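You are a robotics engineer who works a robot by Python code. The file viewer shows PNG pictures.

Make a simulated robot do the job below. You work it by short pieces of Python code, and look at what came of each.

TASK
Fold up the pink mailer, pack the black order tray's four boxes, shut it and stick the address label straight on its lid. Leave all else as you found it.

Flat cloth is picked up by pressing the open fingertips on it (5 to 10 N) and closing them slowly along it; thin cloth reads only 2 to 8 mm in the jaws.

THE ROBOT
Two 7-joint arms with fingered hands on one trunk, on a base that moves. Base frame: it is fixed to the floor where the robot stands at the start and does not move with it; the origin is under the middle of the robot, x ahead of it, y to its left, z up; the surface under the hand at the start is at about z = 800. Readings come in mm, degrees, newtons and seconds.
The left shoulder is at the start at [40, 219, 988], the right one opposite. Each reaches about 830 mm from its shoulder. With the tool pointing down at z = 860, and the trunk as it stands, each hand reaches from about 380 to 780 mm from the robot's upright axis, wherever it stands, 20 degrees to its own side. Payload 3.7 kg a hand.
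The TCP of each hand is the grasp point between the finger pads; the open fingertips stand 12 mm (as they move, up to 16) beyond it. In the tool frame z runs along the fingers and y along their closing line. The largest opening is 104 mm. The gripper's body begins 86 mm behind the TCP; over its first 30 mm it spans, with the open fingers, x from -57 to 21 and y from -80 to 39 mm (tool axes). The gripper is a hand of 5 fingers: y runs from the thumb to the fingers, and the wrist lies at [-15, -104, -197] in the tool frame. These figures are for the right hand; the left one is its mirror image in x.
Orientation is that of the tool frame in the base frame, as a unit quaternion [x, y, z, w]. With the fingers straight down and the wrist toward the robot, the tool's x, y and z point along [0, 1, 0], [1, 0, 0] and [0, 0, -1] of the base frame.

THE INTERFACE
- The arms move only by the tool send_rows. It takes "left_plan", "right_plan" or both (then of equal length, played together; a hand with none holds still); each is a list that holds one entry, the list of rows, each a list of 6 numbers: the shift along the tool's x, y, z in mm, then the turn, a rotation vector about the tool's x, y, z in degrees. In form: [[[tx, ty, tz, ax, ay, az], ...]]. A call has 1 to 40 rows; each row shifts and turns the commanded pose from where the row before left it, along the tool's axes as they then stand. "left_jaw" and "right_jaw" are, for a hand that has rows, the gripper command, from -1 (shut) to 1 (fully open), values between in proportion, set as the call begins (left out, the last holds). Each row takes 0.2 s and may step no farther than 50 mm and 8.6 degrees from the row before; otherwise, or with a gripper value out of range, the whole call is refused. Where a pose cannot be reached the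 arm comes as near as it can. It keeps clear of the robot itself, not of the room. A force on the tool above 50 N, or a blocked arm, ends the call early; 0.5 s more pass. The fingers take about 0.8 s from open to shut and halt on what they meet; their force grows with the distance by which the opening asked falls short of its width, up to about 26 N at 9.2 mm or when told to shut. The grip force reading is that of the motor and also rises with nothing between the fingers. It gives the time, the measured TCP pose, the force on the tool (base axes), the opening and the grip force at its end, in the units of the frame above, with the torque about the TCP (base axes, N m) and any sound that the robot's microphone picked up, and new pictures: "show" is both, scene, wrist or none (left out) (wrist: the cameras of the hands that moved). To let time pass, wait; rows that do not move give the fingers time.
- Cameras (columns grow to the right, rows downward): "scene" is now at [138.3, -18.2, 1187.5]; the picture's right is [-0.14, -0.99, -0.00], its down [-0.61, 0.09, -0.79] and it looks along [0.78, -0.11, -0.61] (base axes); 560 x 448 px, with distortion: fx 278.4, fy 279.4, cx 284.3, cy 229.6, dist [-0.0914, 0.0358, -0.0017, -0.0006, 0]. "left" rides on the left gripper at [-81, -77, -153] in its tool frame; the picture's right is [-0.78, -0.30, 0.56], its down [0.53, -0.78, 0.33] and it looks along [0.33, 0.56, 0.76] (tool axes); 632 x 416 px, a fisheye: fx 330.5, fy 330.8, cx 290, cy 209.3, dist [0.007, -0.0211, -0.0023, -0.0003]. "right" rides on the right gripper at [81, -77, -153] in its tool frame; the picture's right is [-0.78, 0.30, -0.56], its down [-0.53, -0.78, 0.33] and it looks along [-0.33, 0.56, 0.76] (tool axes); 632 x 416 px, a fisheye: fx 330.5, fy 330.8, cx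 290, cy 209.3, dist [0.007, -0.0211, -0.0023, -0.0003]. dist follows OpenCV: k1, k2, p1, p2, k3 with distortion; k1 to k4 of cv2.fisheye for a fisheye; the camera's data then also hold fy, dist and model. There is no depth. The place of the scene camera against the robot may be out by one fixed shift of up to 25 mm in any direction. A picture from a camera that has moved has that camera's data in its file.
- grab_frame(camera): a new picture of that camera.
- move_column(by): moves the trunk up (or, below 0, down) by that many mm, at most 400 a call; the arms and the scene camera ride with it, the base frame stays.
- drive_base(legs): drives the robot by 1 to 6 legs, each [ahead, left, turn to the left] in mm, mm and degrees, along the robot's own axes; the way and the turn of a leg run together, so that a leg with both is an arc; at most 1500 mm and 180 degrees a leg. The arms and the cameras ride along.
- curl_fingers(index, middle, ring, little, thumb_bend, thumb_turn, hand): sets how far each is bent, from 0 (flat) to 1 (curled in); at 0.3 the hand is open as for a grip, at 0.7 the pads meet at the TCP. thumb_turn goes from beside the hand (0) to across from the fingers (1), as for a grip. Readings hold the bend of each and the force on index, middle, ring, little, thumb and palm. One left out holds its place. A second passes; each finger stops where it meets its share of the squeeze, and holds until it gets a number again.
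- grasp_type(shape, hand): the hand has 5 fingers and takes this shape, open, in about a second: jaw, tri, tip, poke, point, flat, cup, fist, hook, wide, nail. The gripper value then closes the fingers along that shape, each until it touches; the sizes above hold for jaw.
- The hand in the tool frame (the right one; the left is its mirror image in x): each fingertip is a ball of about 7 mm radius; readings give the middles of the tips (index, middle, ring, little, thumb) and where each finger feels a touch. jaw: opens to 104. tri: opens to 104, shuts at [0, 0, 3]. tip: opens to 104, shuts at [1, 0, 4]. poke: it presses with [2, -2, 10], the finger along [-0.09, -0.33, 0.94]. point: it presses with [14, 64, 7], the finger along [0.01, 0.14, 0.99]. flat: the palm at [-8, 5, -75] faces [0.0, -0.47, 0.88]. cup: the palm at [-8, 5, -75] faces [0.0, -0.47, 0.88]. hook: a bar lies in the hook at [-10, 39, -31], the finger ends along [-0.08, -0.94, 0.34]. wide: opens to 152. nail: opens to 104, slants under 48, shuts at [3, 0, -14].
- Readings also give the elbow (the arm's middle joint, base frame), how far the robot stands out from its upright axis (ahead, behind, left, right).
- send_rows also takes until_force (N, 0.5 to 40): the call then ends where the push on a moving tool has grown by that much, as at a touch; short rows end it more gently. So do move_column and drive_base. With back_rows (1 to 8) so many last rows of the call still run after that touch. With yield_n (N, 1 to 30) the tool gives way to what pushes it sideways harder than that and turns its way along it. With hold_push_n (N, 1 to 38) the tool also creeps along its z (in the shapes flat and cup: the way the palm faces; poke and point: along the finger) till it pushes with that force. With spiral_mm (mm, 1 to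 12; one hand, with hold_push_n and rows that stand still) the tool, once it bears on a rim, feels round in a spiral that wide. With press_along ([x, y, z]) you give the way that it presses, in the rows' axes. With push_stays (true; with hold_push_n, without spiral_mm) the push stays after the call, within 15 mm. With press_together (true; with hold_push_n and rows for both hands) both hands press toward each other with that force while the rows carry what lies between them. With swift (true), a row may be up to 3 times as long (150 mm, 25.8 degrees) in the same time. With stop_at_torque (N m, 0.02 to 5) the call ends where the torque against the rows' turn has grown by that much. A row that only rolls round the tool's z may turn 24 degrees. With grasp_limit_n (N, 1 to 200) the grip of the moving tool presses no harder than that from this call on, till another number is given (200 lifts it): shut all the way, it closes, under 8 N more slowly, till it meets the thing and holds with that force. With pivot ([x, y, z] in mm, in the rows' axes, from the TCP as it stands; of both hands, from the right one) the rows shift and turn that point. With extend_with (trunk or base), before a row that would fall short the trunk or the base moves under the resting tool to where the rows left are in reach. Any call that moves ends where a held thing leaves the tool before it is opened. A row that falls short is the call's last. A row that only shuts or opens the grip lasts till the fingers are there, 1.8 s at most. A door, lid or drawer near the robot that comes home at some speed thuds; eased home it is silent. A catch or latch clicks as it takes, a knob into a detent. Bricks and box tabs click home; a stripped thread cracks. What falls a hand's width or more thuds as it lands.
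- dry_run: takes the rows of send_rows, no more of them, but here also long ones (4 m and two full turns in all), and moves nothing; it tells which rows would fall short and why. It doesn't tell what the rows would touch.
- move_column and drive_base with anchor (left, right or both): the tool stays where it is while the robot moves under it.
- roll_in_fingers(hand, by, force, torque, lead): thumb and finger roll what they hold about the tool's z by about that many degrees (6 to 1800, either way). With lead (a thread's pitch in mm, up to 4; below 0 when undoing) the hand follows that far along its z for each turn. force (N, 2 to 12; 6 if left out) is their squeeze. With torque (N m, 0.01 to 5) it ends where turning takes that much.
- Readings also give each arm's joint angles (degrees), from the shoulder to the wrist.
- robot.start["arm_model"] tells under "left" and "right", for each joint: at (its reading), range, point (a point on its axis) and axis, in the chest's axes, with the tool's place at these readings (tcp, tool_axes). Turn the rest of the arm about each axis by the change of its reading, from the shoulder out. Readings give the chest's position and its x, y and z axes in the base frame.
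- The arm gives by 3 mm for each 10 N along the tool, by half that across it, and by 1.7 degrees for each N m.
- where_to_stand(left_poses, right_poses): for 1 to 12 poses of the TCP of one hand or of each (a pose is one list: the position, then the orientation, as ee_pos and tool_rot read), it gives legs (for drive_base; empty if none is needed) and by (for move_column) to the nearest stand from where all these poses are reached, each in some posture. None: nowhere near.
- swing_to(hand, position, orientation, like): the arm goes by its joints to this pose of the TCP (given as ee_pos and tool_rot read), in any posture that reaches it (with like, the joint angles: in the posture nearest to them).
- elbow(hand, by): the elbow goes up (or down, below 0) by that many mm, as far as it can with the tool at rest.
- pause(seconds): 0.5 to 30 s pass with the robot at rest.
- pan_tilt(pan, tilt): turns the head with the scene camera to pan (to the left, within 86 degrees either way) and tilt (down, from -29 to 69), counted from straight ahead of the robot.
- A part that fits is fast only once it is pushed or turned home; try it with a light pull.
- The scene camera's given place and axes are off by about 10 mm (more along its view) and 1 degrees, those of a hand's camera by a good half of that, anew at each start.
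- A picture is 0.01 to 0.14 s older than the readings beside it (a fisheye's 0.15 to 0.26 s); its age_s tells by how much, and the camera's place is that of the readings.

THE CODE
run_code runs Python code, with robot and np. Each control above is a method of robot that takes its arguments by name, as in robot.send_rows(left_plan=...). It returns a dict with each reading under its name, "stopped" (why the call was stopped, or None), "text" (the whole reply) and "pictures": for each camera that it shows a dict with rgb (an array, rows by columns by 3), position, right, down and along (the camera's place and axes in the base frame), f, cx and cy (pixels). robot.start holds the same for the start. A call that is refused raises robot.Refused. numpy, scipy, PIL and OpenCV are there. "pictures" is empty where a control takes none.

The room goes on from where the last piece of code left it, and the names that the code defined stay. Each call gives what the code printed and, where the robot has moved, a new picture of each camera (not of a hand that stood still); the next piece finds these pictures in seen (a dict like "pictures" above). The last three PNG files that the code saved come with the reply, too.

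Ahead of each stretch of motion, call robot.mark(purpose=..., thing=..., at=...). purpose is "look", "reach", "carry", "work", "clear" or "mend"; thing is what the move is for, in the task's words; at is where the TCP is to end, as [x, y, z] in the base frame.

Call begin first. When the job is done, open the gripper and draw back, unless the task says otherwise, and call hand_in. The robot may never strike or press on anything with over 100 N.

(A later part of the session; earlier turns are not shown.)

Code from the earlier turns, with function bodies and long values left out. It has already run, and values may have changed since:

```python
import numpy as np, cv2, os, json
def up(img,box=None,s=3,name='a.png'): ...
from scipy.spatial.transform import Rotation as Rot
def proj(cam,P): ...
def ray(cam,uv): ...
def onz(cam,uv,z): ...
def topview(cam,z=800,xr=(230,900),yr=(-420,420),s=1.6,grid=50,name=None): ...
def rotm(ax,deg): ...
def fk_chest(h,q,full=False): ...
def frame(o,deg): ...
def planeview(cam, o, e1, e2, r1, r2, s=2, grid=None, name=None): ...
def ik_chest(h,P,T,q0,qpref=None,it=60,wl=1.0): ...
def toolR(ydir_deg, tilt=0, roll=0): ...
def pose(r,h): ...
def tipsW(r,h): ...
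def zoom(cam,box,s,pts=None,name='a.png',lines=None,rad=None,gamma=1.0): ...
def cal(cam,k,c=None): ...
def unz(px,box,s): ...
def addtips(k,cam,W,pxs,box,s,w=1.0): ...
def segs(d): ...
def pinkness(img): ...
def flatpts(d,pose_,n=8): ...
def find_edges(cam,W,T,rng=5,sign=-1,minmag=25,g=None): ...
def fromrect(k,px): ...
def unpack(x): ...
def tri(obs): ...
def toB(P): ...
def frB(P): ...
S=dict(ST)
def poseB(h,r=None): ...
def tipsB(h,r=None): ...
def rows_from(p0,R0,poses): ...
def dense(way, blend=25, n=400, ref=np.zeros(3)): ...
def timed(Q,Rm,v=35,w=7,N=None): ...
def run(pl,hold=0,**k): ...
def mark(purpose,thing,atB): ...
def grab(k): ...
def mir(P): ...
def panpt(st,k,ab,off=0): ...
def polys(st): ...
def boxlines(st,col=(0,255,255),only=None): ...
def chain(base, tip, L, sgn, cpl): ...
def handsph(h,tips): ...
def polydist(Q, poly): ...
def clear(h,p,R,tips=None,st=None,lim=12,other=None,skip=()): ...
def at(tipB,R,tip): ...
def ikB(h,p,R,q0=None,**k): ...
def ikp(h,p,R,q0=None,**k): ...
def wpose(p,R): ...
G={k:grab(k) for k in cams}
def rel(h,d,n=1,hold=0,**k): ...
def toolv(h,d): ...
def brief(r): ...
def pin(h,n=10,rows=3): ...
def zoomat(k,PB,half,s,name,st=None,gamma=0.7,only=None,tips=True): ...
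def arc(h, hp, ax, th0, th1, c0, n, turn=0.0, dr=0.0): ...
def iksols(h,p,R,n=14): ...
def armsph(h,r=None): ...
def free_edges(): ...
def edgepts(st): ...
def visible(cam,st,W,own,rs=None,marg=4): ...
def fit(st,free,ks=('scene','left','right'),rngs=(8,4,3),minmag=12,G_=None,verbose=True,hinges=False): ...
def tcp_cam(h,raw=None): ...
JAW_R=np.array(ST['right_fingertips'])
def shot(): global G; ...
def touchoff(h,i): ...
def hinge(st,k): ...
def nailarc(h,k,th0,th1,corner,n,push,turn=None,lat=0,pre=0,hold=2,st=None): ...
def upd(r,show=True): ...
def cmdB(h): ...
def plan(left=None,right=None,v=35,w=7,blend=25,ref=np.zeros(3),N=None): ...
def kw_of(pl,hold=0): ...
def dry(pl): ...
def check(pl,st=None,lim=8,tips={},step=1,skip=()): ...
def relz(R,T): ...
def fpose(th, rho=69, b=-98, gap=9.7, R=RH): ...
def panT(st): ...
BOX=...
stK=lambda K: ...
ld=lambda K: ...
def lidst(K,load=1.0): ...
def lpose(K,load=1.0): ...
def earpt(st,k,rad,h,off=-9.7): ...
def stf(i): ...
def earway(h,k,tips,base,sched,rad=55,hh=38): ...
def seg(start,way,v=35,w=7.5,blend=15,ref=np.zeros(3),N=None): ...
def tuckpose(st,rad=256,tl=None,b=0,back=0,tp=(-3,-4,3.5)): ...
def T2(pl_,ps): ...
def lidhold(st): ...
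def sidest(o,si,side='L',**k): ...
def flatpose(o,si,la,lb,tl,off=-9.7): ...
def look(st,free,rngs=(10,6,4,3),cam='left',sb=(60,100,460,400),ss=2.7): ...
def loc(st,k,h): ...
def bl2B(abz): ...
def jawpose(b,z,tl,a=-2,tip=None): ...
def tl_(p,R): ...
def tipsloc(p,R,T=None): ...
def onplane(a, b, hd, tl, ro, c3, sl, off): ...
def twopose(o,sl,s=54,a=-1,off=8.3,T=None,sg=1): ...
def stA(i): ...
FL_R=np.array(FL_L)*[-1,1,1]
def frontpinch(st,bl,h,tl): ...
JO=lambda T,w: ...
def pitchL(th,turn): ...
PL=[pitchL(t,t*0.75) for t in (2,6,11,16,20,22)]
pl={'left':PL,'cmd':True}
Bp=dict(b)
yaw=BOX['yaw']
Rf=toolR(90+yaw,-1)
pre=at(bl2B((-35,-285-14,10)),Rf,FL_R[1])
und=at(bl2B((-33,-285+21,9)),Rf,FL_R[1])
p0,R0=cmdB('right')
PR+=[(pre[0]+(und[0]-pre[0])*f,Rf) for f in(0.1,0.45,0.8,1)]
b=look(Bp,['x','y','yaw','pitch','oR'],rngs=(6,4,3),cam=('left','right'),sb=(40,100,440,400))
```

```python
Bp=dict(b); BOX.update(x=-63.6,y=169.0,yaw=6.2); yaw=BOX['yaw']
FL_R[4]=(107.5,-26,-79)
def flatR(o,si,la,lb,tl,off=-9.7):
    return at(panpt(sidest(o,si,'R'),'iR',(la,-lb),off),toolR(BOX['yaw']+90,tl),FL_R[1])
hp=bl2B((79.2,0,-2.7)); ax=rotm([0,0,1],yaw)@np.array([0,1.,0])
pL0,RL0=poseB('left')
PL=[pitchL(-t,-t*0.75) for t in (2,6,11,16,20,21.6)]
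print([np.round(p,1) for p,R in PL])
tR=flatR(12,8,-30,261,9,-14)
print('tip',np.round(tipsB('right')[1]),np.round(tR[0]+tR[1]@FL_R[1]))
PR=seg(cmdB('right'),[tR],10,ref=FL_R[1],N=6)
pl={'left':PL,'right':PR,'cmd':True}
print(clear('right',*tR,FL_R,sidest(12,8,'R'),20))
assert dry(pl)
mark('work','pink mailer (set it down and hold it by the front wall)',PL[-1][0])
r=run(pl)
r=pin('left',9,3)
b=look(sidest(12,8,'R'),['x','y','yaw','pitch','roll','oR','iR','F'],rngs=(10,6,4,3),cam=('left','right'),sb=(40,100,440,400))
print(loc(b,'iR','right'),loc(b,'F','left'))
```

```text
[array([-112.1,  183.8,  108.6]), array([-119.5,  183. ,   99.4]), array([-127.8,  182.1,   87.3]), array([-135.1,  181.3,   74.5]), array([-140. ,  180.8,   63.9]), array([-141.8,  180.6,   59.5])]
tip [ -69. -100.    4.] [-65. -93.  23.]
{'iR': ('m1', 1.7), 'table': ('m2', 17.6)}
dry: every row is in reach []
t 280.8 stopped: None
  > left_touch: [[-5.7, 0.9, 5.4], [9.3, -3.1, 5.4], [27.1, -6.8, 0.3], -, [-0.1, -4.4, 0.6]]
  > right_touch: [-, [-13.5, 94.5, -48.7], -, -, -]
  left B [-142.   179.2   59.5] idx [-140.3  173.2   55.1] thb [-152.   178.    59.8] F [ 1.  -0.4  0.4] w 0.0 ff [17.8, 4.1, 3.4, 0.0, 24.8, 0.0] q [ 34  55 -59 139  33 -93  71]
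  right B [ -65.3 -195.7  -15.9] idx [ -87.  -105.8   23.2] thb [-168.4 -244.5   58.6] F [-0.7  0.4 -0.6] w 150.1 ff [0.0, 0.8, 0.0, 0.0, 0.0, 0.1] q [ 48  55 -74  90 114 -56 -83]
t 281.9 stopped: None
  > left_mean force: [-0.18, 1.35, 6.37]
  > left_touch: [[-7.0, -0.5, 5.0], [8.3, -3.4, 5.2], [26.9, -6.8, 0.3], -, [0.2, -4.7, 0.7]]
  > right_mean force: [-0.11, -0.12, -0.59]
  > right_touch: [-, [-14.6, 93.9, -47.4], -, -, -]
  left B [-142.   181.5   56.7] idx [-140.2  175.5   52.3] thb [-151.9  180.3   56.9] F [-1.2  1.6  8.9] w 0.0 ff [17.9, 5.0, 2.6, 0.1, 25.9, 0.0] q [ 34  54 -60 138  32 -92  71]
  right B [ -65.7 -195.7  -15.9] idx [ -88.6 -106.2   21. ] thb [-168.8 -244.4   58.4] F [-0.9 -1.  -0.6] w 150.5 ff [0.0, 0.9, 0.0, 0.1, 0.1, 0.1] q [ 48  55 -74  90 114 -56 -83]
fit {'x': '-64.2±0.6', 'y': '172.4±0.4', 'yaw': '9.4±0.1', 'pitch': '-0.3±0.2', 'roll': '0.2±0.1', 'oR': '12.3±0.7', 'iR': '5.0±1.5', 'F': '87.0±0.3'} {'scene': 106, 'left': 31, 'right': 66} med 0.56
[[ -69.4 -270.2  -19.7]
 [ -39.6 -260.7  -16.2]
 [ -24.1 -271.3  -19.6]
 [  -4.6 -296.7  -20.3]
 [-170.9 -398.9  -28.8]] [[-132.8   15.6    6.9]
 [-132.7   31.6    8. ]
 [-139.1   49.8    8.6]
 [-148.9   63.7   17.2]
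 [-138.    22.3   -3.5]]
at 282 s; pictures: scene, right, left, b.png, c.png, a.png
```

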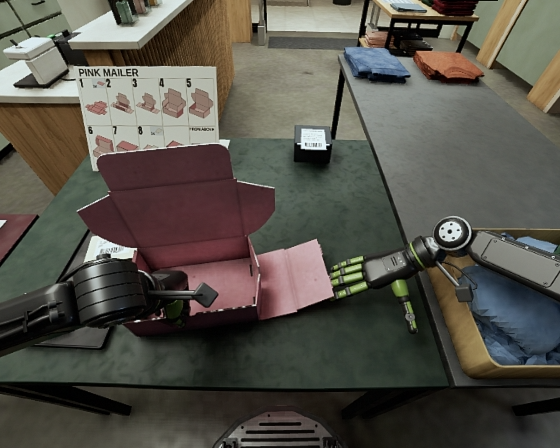

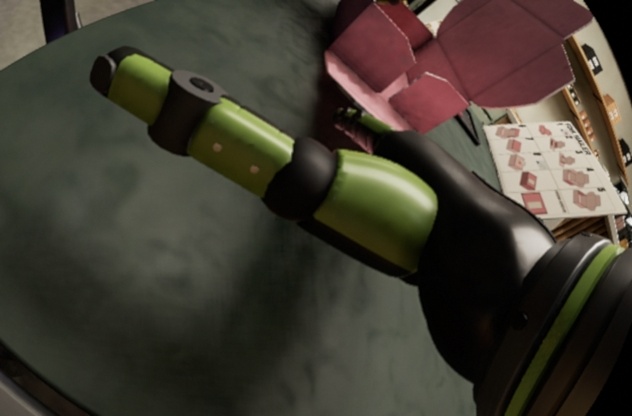

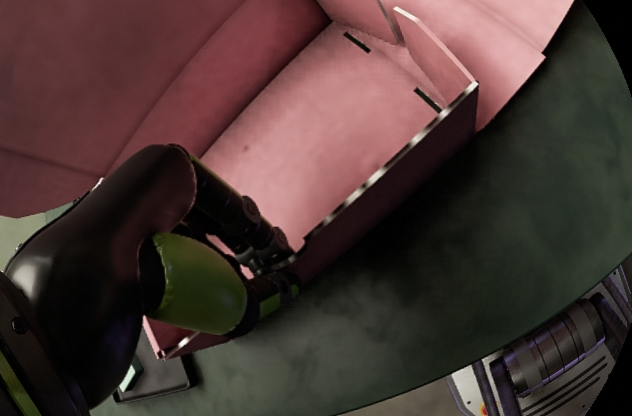

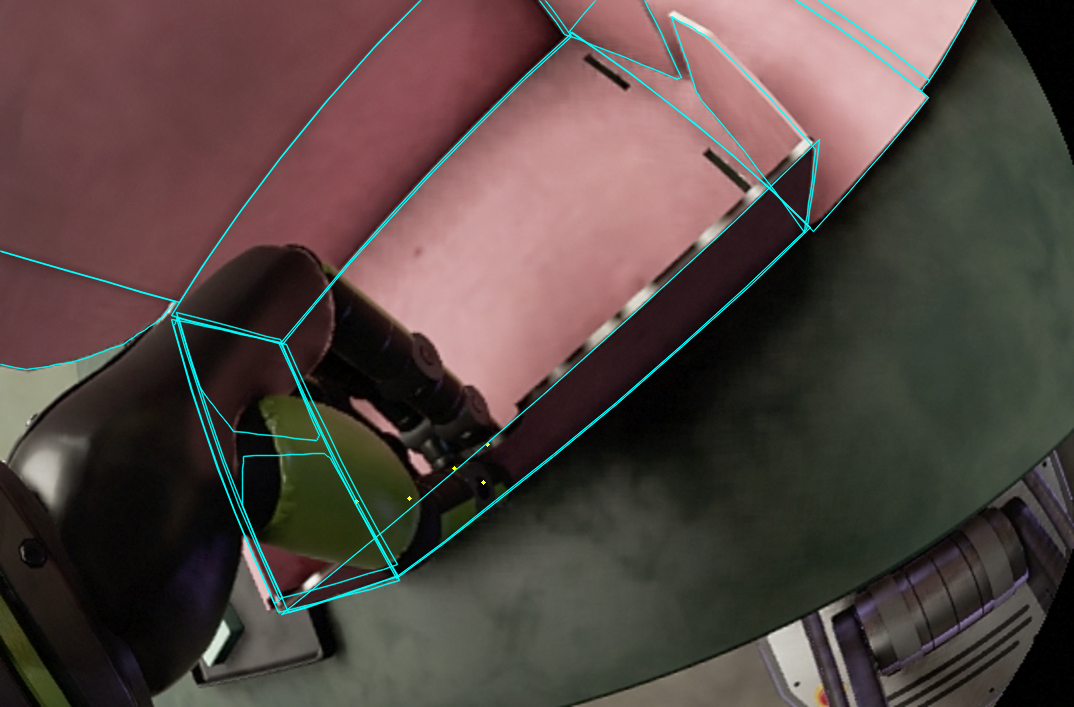

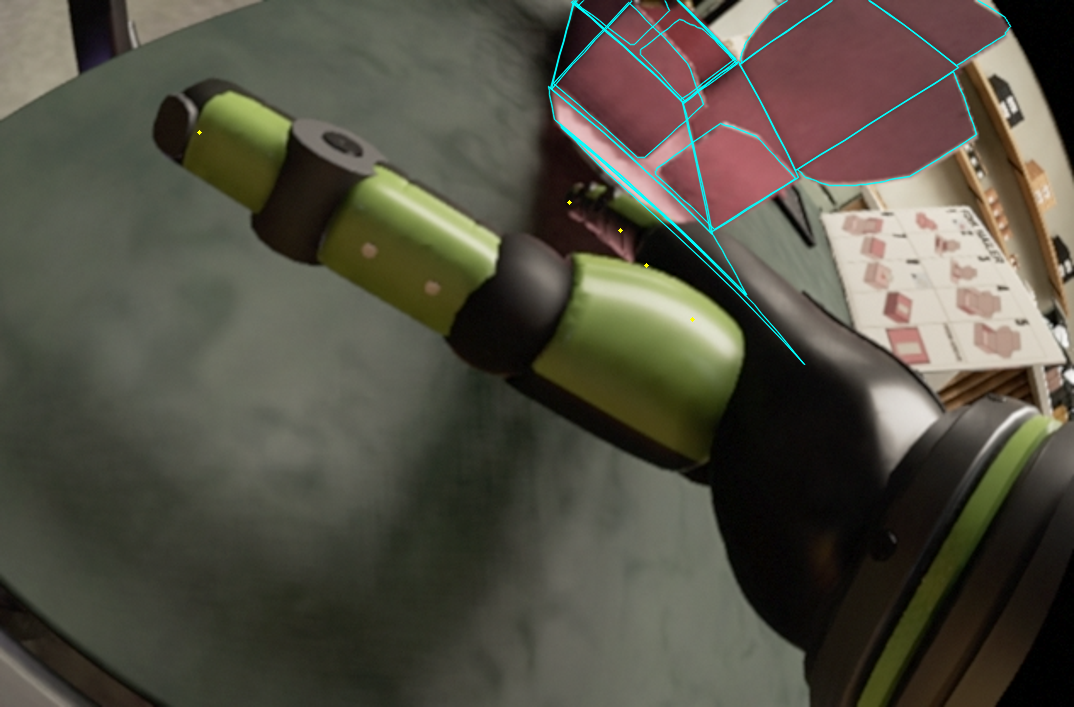

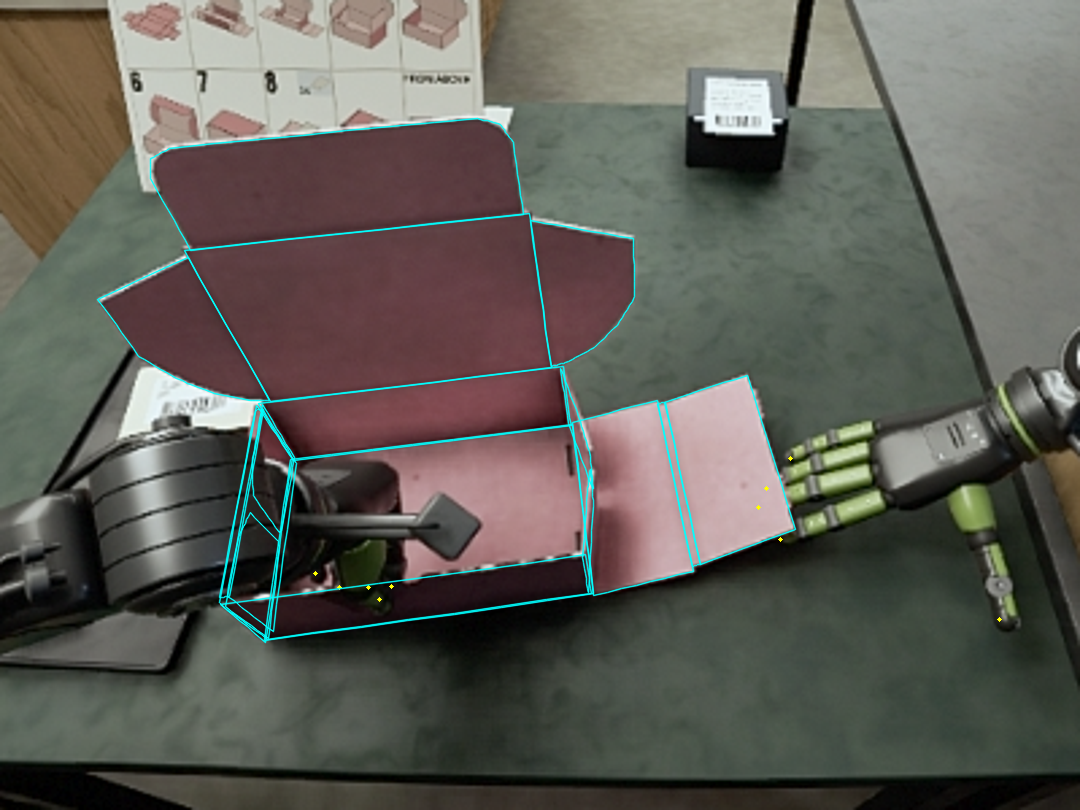

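```python
BOX.update(x=-63.2,y=172.2,yaw=9.4,F=88.5); Rr0,tt0=panT(BOX)['base']
sA=[(20,14,-36,256,9,-13),(30,15,-32,250,8,-11),(45,15,-28,247,6,-9.7),(60,15,-25,247,6,-9.7),(72,17,-23,250,8,-9.7),(80,20,-22,252,10,-9.7)]
q=S['right_joint angles']
oth=('left',*poseB('left'),None)
for s_ in sA:
    p,R=flatR(*s_); q,e,ea,pts=ikB('right',p,R,q)
    print(s_[:2],np.round(p+R@FL_R[1]),np.round(q).astype(int),round(e,1),clear('right',p,R,FL_R,st=sidest(*s_[:2],'R'),lim=20,other=oth,skip=('m2',)))
JR54=np.array(JAW_R,float); JR54[:4,1]=34; JR54[4,1]=-34; JR54[:3,2]=[4,4.5,1]; JR54[3,2]=-16
print(np.round(JAW_R,1))
for sl,s_ in((20,66),(0,58),(-22,48),(-42,36)):
    p,R=twopose(90,sl,s_,a=-1,off=8.5,T=JR54,sg=-1); q,e,ea,pts=ikB('right',p,R,q)
    print('  ',np.round(p),np.round(q).astype(int),round(e,1),np.round(tipsloc(p,R,JR54)).astype(int).tolist(),clear('right',p,R,JR54,st=sidest(90,90-sl,'R'),lim=12,other=oth))
pl=plan(right=[flatR(*s_) for s_ in sA],v=18,w=5,blend=10,ref=FL_R[1]); print(len(pl['right'])); dry(pl)
print(robot.start['arm_model']['right']['range'])
```

```text
(20, 14) [-58. -80.  46.] [ 38  47 -52  87 103 -71 -79] 0.0 {'iR': ('m1', 5.7)}
(30, 15) [-57. -63.  65.] [ 40  46 -52  91 101 -72 -73] 0.0 {'iR': ('r2', 6.6)}
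(45, 15) [-57. -39.  89.] [ 46  45 -56  95  99 -71 -65] 0.0 {'iR': ('r2', 7.0)}
(60, 15) [-58. -13. 108.] [ 49  44 -58  98  99 -71 -60] 0.0 {'iR': ('r2', 8.5)}
(72, 17) [-60.  12. 122.] [ 50  41 -58  99  98 -70 -57] 0.0 {'iR': ('r2', 9.6)}
(80, 20) [-62.  32. 128.] [ 49  39 -58  99  97 -69 -56] 0.0 {'iR': ('r2', 10.0)}
[[  6.2  57.6   3. ]
 [-11.2  58.8   3.5]
 [-27.8  59.4   0.1]
 [-42.9  56.8 -18.5]
 [ -0.2 -58.9   1.7]]
90 20 tilt 37.0 mid [  1.   75.8 103.9] r 54.1 thumb [131.8  65.2]
   [-56.  66.  87.] [ 33  16 -42  85 101 -66 -71] 0.0 [[-16, -76, 104], [1, -76, 104], [18, -78, 107], [33, -88, 120], [-10, -132, 65]] {'eFR': ('t2', 4.1), 'oR': ('t2', 0.8), 'sR': ('t2', 7.4), 'iR': ('m2', -3.2)}
90 0 tilt 27.5 mid [ 1.  70.2 86.1] r 53.7 thumb [131.8  57.2]
   [-57.  69.  74.] [ 38  18 -49  87  95 -64 -63] 0.0 [[-16, -70, 87], [1, -70, 86], [18, -72, 89], [33, -80, 104], [-10, -132, 57]] {'eFR': ('t2', 4.0), 'oR': ('t2', 0.8), 'iR': ('m2', -4.1)}
90 -22 tilt 16.25 mid [ 1.  65.7 63.5] r 59.2 thumb [131.8  47.2]
   [-57.  72.  58.] [ 46  18 -60  87  88 -62 -53] 0.0 [[-16, -66, 64], [1, -66, 64], [18, -67, 67], [33, -71, 83], [-10, -132, 47]] {'eFR': ('t2', 4.0), 'oR': ('t2', 0.8), 'iR': ('m2', -4.9), 'other': ('i0', 'palm', 56.8)}
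90 -42 tilt 2.75 mid [ 1.  63.7 35.7] r 72.8 thumb [131.8  35.2]
   [-57.  74.  39.] [ 54  15 -71  86  80 -63 -41] 0.0 [[-16, -64, 36], [1, -64, 36], [18, -64, 39], [33, -65, 56], [-10, -132, 35]] {'eFR': ('t2', 4.0), 'eKR': ('t2', 11.7), 'oR': ('t2', 0.8), 'sR': ('t1', 11.7), 'iR': ('m2', -5.3), 'other': ('i0', 'i0', 52.4)}
11
dry: every row is in reach []
[[-66.0, 170.0], [-23.0, 147.0], [-147.0, 147.0], [2.0, 144.0], [-164.0, 164.0], [-115.0, 115.0], [-172.0, 172.0]]
at 282 s; pictures: scene
```

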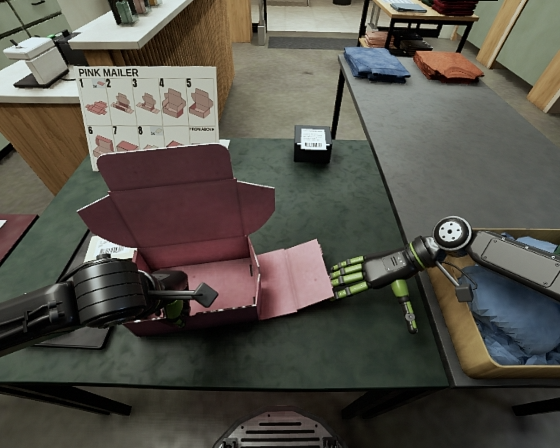

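```python
mark('work','pink mailer right side wall (fold up)',pl['right'][-1][0])
r=run(pl)
b=look(sidest(80,20,'R'),['x','y','yaw','oR','iR','F','K'],rngs=(10,6,4,3),cam=('left','right'),sb=(40,100,440,400))
print(loc(b,'iR','right'),loc(b,'F','left'))
```

```text
t 284.6 stopped: None
  > left_touch: [[-7.0, 0.3, 4.4], [10.5, -3.2, 5.1], [26.9, -7.6, -0.5], -, [0.5, -6.0, 1.1]]
  > right_touch: [-, [-15.9, 117.3, -22.5], -, -, -]
  left B [-141.7  181.4   56.7] idx [-139.3  173.5   51.5] thb [-151.7  180.2   56.9] F [-1.4  2.1  9.9] w 0.0 ff [19.9, 3.8, 2.9, 0.0, 27.0, 0.0] q [ 34  54 -60 138  32 -92  71]
  right B [-56.3 -69.4  91. ] idx [-82.   18.  131.2] thb [-155.9 -126.3  164.3] F [ 0.4 -1.7 -0.2] w 150.4 ff [0.1, 0.9, 0.1, 0.0, 0.0, 0.0] q [ 62  44 -76 100 108 -57 -58]
fit {'x': '-64.5±0.8', 'y': '171.5±0.4', 'yaw': '9.2±0.1', 'oR': '90.6±0.8', 'iR': '-16.2±1.6', 'F': '89.5±0.6', 'K': '85.3±0.2'} {'scene': 75, 'left': 19, 'right': 48} med 0.58
[[ -41.9 -257.8  -23.7]
 [ -12.1 -258.2  -10.7]
 [   1.9 -260.1  -21. ]
 [  22.3 -268.1  -44.3]
 [-138.  -303.5 -150.4]] [[-131.4   14.     5.3]
 [-132.5   33.6    7.6]
 [-138.7   50.1    6.2]
 [-149.    64.    14.3]
 [-137.    22.6   -5.8]]
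at 285 s; pictures: scene, right, b.png, c.png, a.png
```

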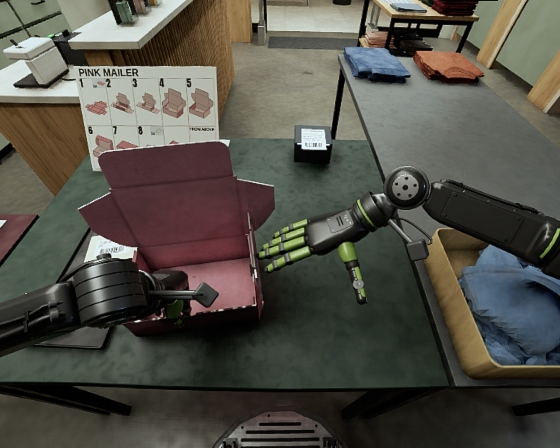

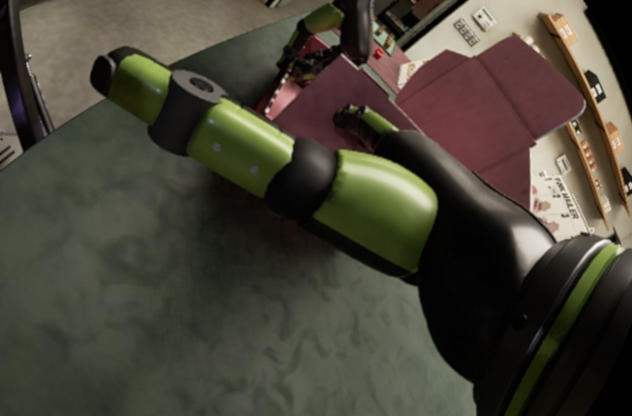

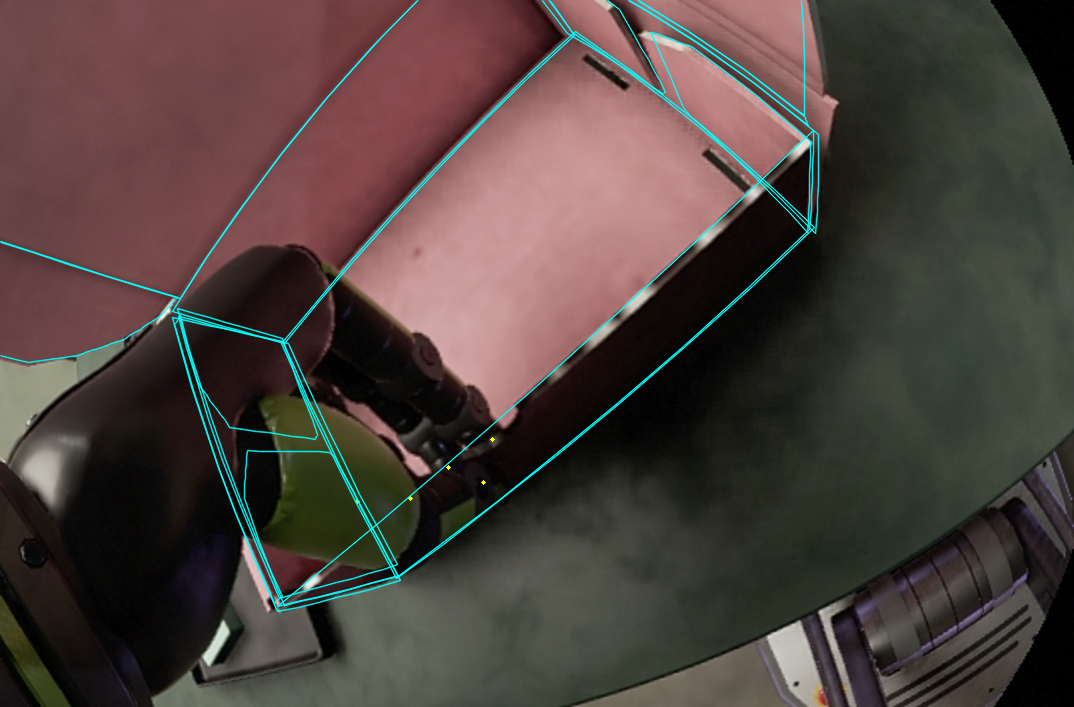

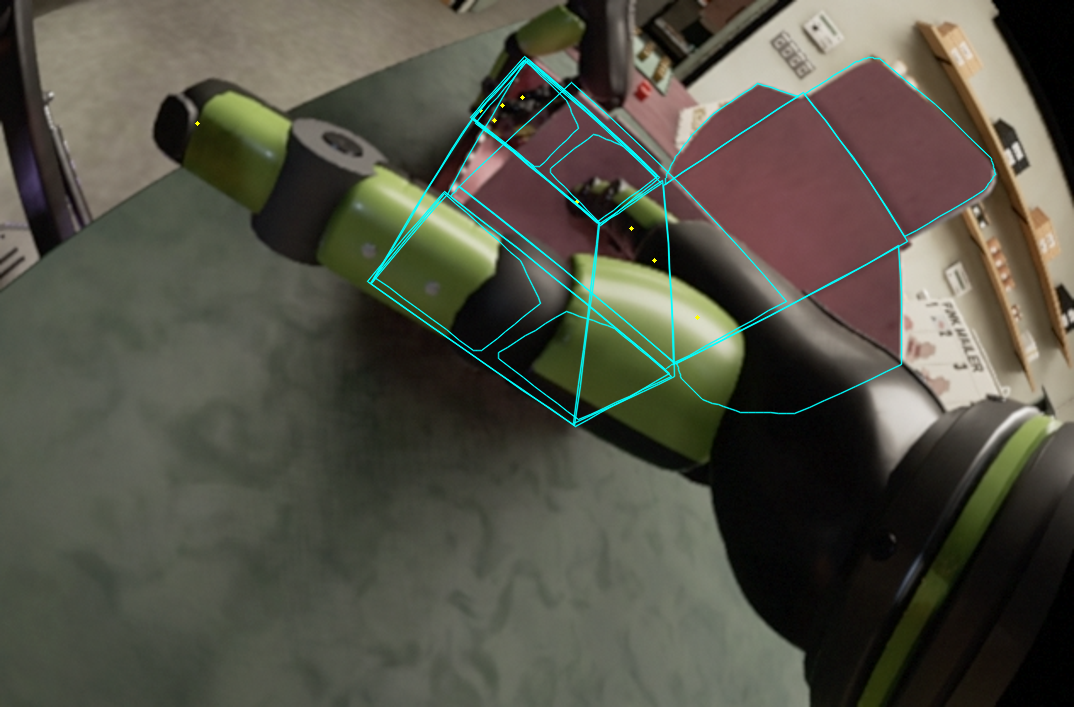

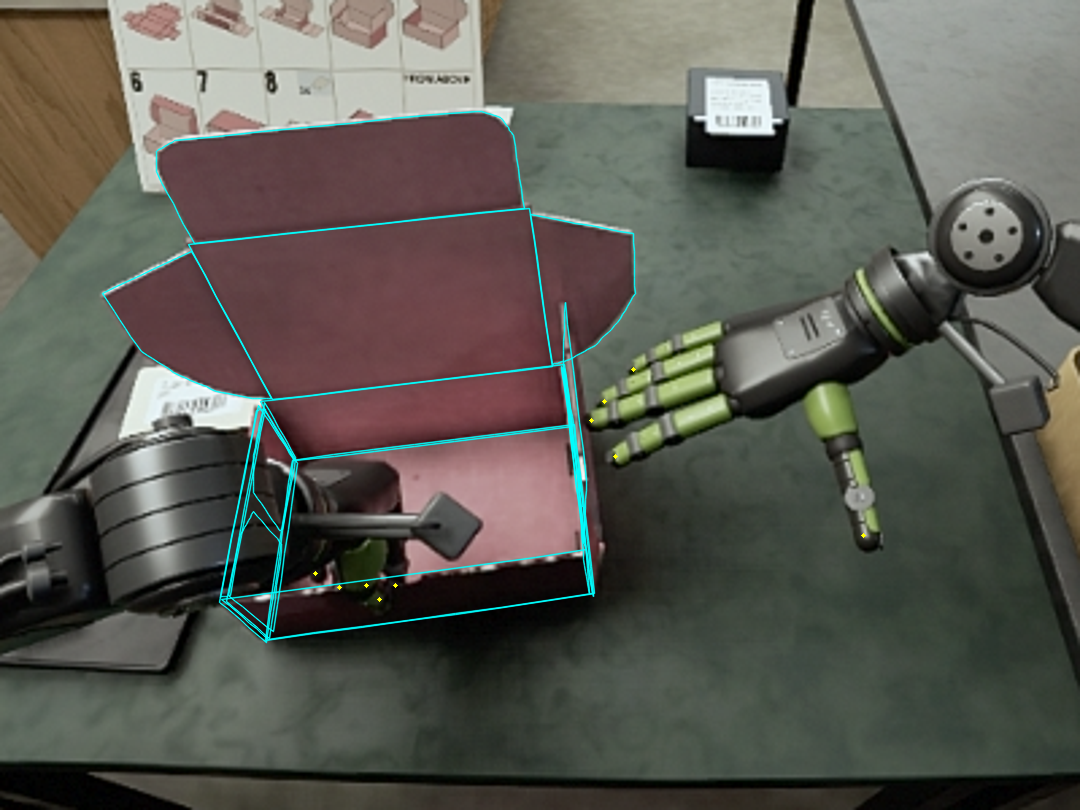

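```python
b=fit(dict(b,oR=79,sR=8,iR=8,eFR=88,eKR=88),['oR','iR','x','y','yaw','K'],rngs=(4,3))
BOX.update(x=-63.8,y=171.8,yaw=9.3,F=89,K=85.6); Rr0,tt0=panT(BOX)['base']
print(np.round(tipsloc(*poseB('right'),np.array(S['right_fingertips'])),0))
P1=at(bl2B((0,-113,121)),toolR(BOX['yaw']+90,30),JR54[1])
PR=seg(cmdB('right'),[P1],20,N=7)
print([np.round((p-tt0)@Rr0) for p,R in PR])
print(clear('right',*P1,JR54,sidest(86,25,'R'),15,other=oth))
pl={'right':PR,'cmd':True}; assert dry(pl)
mark('work','pink mailer right side wall (roll the inner wall over)',P1[0])
r=run(pl,right_jaw=0.04,hold=1)
print(np.round(S['right_fingertips'],1),S['right_bend'])
b=look(sidest(84,30,'R'),['oR','iR'],rngs=(8,6,4,3),cam=('left','right'),sb=(40,100,440,400))
print(loc(b,'iR','right'),loc(b,'base','right'))
```

```text
fit {'oR': '81.6±0.7', 'iR': '5.2±1.5', 'x': '-64.6±0.3', 'y': '171.4±0.3', 'yaw': '9.4±0.1', 'K': '85.3±0.2'} {'scene': 98, 'left': 19, 'right': 47} med 0.65
[[ -43. -149.  131.]
 [ -13. -136.  133.]
 [   1. -146.  134.]
 [  21. -170.  139.]
 [-139. -279.  164.]]
[array([ -30., -232.,   92.]), array([ -27., -216.,   95.]), array([ -23., -200.,   98.]), array([ -20., -184.,  101.]), array([ -16., -168.,  104.]), array([ -13., -152.,  107.]), array([ -11., -145.,  108.])]
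{'iR': ('i2', -7.7)}
dry: every row is in reach []
t 286.7 stopped: None
  > left_touch: [[-7.2, 0.3, 5.3], [10.4, -2.9, 4.4], [27.4, -6.5, 0.6], -, [-0.2, -5.3, 1.7]]
  > right_touch: [[10.4, 34.2, 12.3], [-7.0, 40.8, 7.3], -, -, -]
  left B [-141.9  181.5   56.8] idx [-139.5  173.6   51.6] thb [-151.8  180.3   57. ] F [-0.1  1.2 10.3] w 0.0 ff [19.7, 4.0, 3.2, 0.0, 26.1, 0.0] q [ 34  54 -60 138  32 -93  71]
  right B [-51.4  25.7 108.3] idx [-62.2  54.8 120.7] thb [-46.8  -2.5  87.6] F [-0.4 -2.3  0.7] w 53.6 ff [0.5, 1.8, 0.0, 0.0, 0.0, 0.0] q [ 54  33 -69  91 120 -51 -70]
[[  6.1  32.5   4.6]
 [-11.5  35.5   2.9]
 [-26.9  34.8   0.6]
 [-42.2  38.  -11.5]
 [ -0.2 -35.1   3.6]] [0.5, 0.49, 0.49, 0.49, 0.5, 1.0]
fit {'oR': '91.8±0.8', 'iR': '1.3±1.9'} {'scene': 63, 'left': 20, 'right': 38} med 0.56
[[-1.740e+01 -2.442e+02 -9.200e+00]
 [ 2.000e-01 -2.475e+02 -8.500e+00]
 [ 1.560e+01 -2.484e+02 -1.070e+01]
 [ 3.100e+01 -2.588e+02 -1.770e+01]
 [-1.140e+01 -1.944e+02 -5.500e+01]] [[ -17.4 -115.7  120.7]
 [   0.2 -114.1  123.6]
 [  15.6 -115.9  125.2]
 [  31.  -119.2  137.2]
 [ -11.4 -174.7   87.6]]
at 287 s; pictures: scene, right, b.png, c.png, a.png
```

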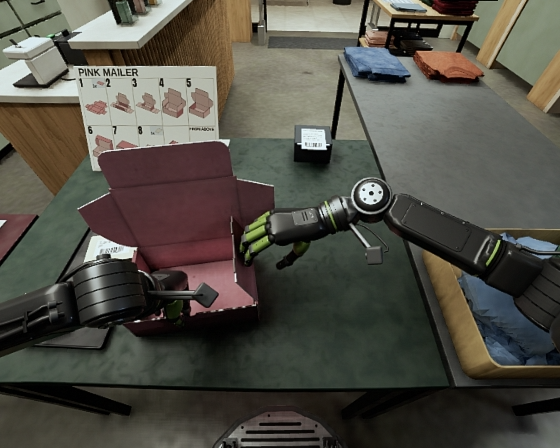

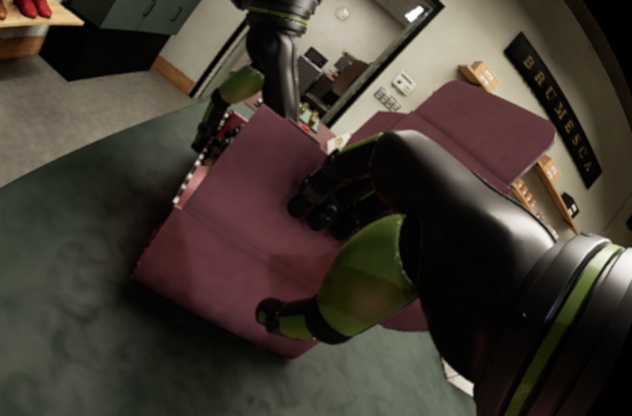

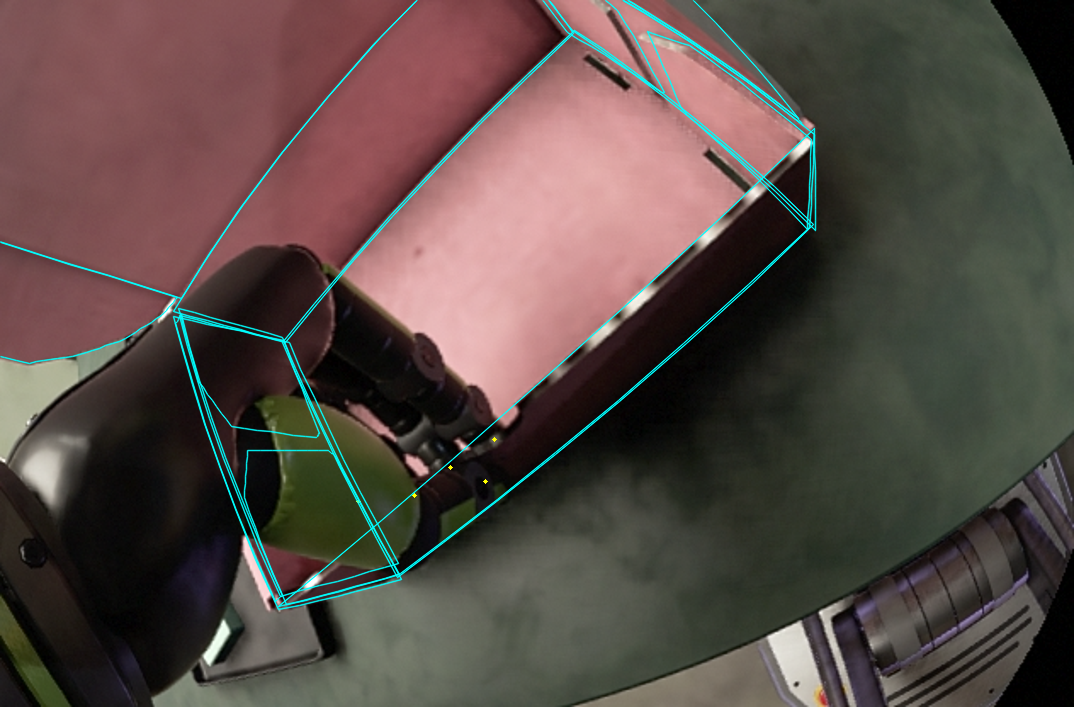

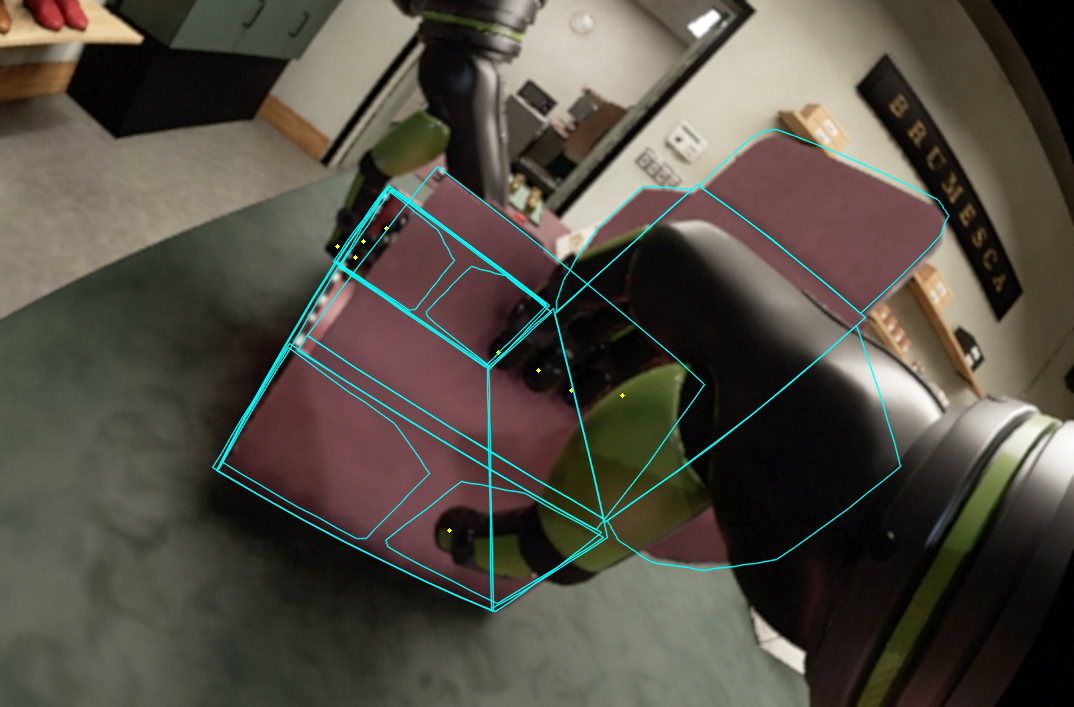

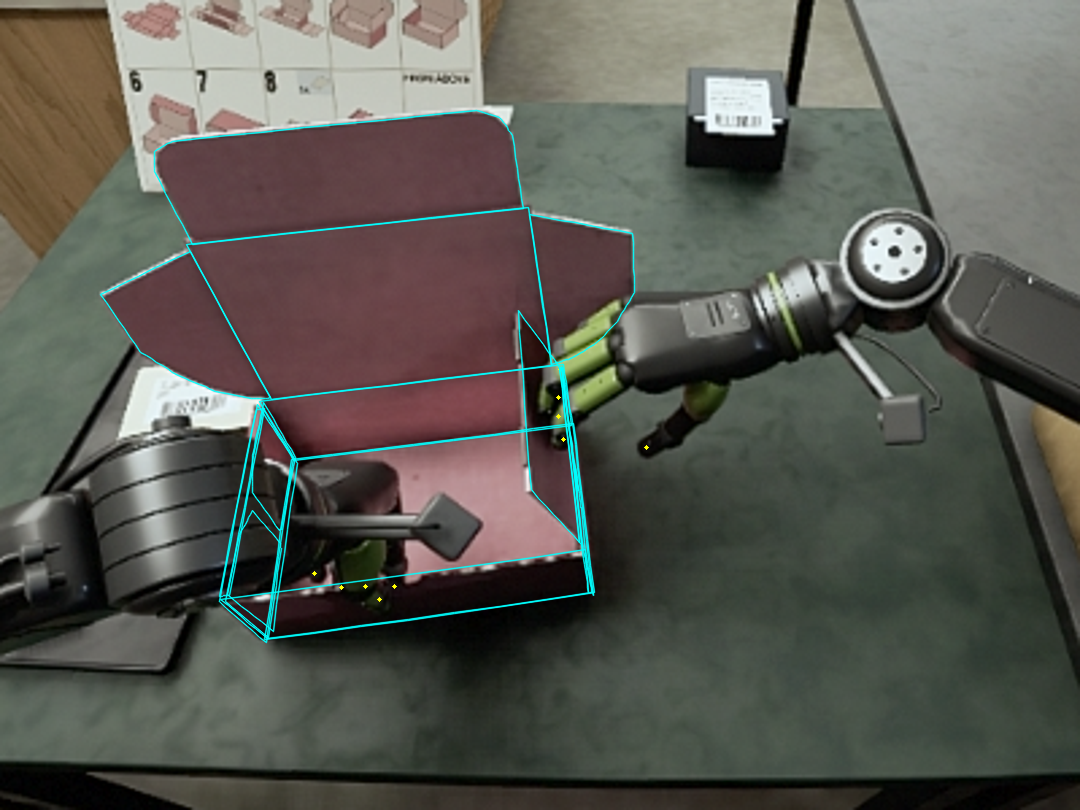

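```python
JR54=np.array(S['right_fingertips'],float); JR54[1]=[-11.3,34,4.2]; JR54[0]=[6.1,33,4.3]
w=[at(bl2B((0,-92,116)),toolR(BOX['yaw']+90,35),JR54[1])]+[twopose(90,sl,s_,a=-1,off=9.0,T=JR54,sg=-1) for sl,s_ in((20,66),(0,58),(-14,52))]
pl=plan(right=w,v=10,w=4.5,blend=4,ref=JR54[1]); print(len(pl['right'])); assert dry(pl)
mark('work','pink mailer right side wall (roll the inner wall over the ears)',w[-1][0])
r=run(pl)
b=look(dict(sidest(90,102,'R'),sR=60,iR=42),['oR','iR','F','K','x','y','yaw'],rngs=(8,6,4,3),cam=('left','right'),sb=(40,100,440,400))
print(loc(b,'iR','right'),loc(b,'base','right'))
```

```text
90 20 tilt 35.75 mid [  1.1  75.4 105.1] r 55.1 thumb [131.8  65.2]
90 0 tilt 26.25 mid [ 1.1 69.6 87.2] r 54.5 thumb [131.8  57.2]
90 -14 tilt 19.25 mid [ 1.1 66.4 73.4] r 57.0 thumb [131.8  51.2]
10
dry: every row is in reach []
t 289.1 stopped: None
  > left_touch: [[-6.8, 0.5, 5.6], [10.8, -2.7, 5.3], [26.4, -5.3, 0.2], -, [-0.5, -4.7, 0.9]]
  > right_touch: [-, [-9.7, 34.0, 12.4], -, -, -]
  left B [-141.8  181.4   56.8] idx [-139.8  176.1   53. ] thb [-151.8  180.2   57. ] F [ 1.2 -1.1  9.2] w 0.0 ff [19.3, 4.1, 3.3, 0.0, 25.8, 0.1] q [ 34  54 -60 138  32 -92  71]
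  right B [-56.9  72.8  66.6] idx [-68.  104.7  74.5] thb [-51.4  41.4  51.5] F [ 0.2 -0.7  1.7] w 54.4 ff [0.0, 1.9, 0.0, 0.0, 0.0, 0.1] q [ 59  25 -80  89 106 -45 -57]
fit {'oR': '87.4±1.2', 'iR': '38.2±1.5', 'F': '91.4±0.4', 'K': '84.9±0.2', 'x': '-67.1±0.4', 'y': '171.1±0.7', 'yaw': '9.1±0.2'} {'scene': 57, 'left': 14, 'right': 30} med 0.45
[[-1.140e+01 -2.644e+02  3.000e-01]
 [ 4.900e+00 -2.649e+02 -2.000e-01]
 [ 2.130e+01 -2.639e+02 -3.000e+00]
 [ 3.650e+01 -2.617e+02 -1.540e+01]
 [-5.000e+00 -2.018e+02  2.960e+01]] [[ -11.4  -65.4   74.5]
 [   4.9  -64.9   74.9]
 [  21.3  -65.6   77.8]
 [  36.5  -66.6   90.4]
 [  -5.  -130.6   51.5]]
at 289 s; pictures: scene, right, b.png, c.png, a.png
```

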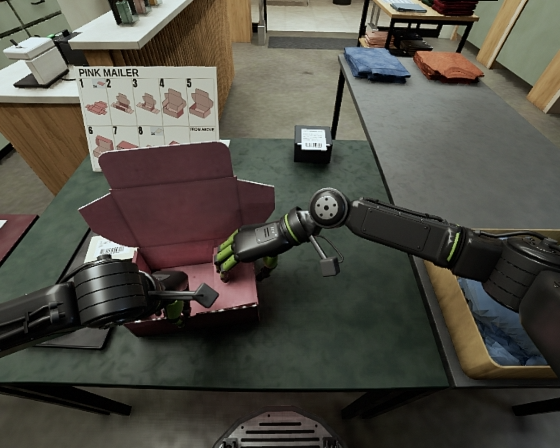

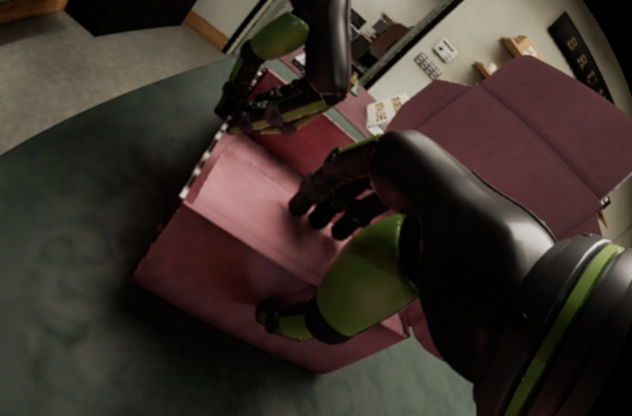

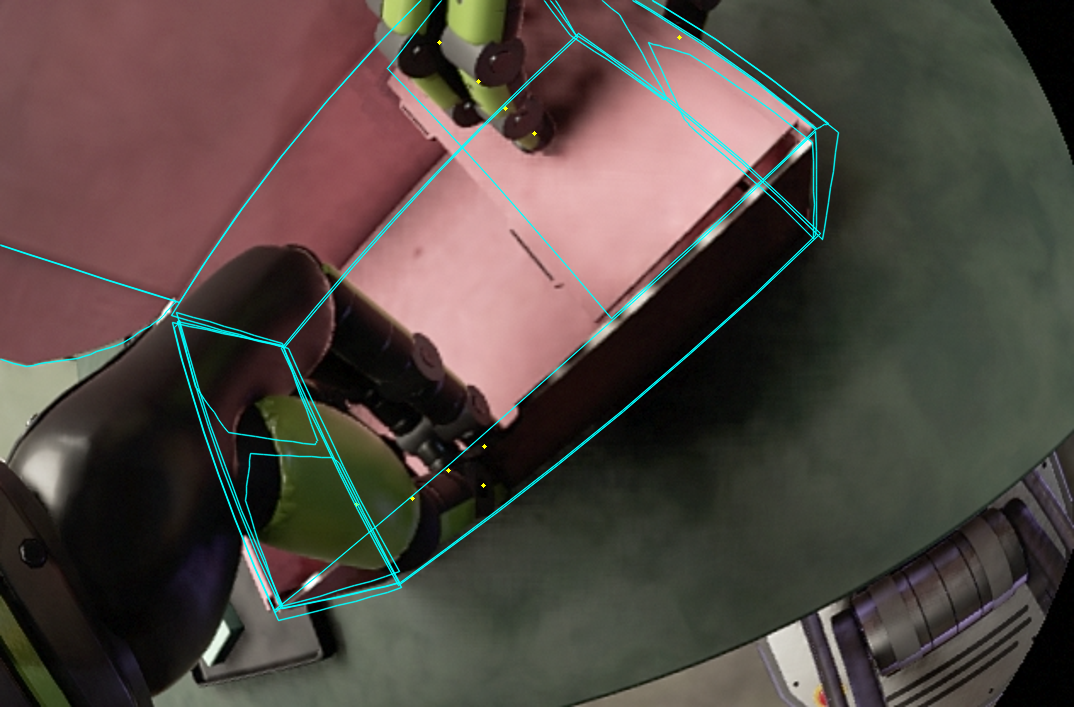

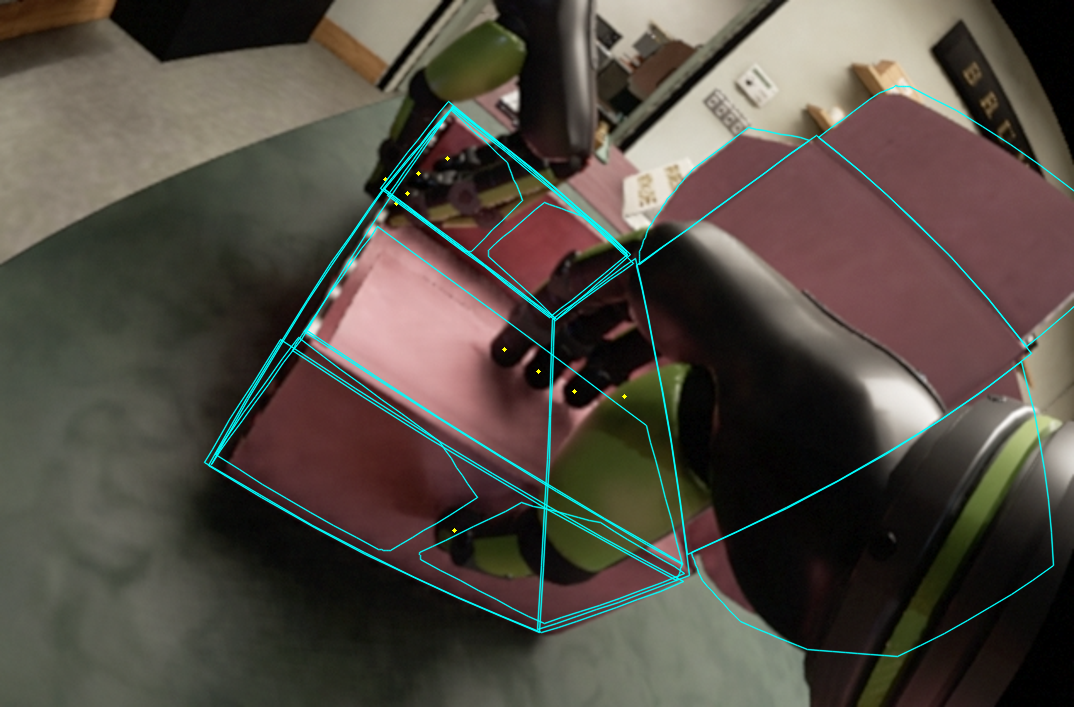

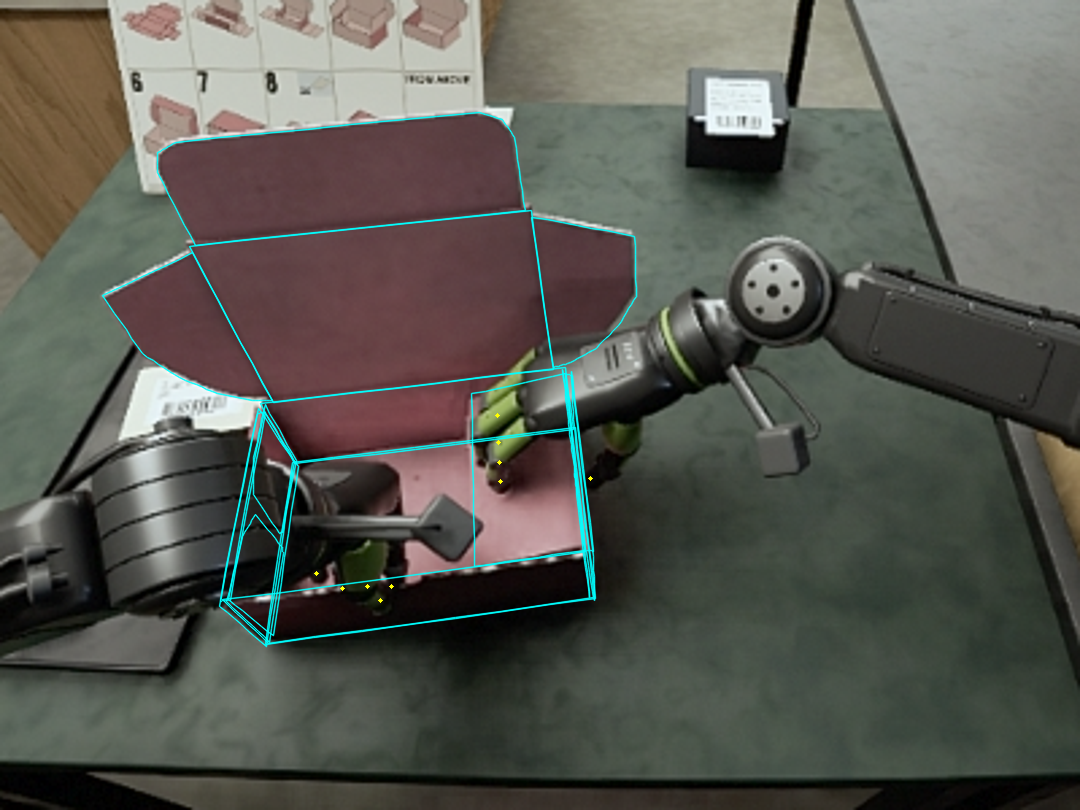

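```python
w=[twopose(90,sl,s_,a=-1,off=9.0,T=JR54,sg=-1) for sl,s_ in((-28,45),(-42,36))]
pl=plan(right=w,v=9,w=4.5,blend=3,ref=JR54[1]); print(len(pl['right'])); assert dry(pl)
fin=bl2B((-10,-122.6,38.5))
mark('work','pink mailer right inner wall (roll it down and press it out against the ears)',fin)
r=run(pl)
print(loc(BOX,'base','right'))
shot(); zoom(G['left'],(250,0,560,230),3.4,None,'b.png',None,gamma=0.7); zoom(G['right'],(80,80,480,400),2.6,None,'c.png',None,gamma=0.7)
```

```text
90 -28 tilt 11.25 mid [ 1.1 63.9 57.1] r 62.8 thumb [131.8  44.2]
90 -42 tilt 1.5 mid [ 1.1 62.7 36.4] r 73.2 thumb [131.8  35.2]
6
dry: every row is in reach []
t 290.6 stopped: None
  > left_touch: [[-5.6, -0.2, 4.7], [11.3, -3.1, 4.9], [26.4, -5.9, -0.3], -, [0.2, -4.9, 0.9]]
  > right_touch: [-, [-13.7, 31.9, 10.8], -, -, -]
  left B [-142.   181.1   56.7] idx [-140.2  176.4   51.5] thb [-152.1  180.5   56.9] F [-0.3 -1.8  8.3] w 0.0 ff [19.5, 4.6, 1.7, 0.1, 25.7, 0.0] q [ 34  54 -60 139  32 -93  71]
  right B [-59.7  75.   40.4] idx [-71.1 107.6  37.6] thb [-53.7  40.5  36.1] F [0.8 0.1 1.4] w 53.6 ff [0.1, 1.5, 0.1, 0.0, 0.1, 0.0] q [ 69  17 -91  87  93 -49 -38]
[[ -17.6  -62.2   37.6]
 [  -0.2  -62.5   37.5]
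 [  15.1  -61.3   40.5]
 [  30.5  -58.3   52.6]
 [ -11.2 -131.2   36.1]]
at 291 s; pictures: scene, right, b.png, c.png
```

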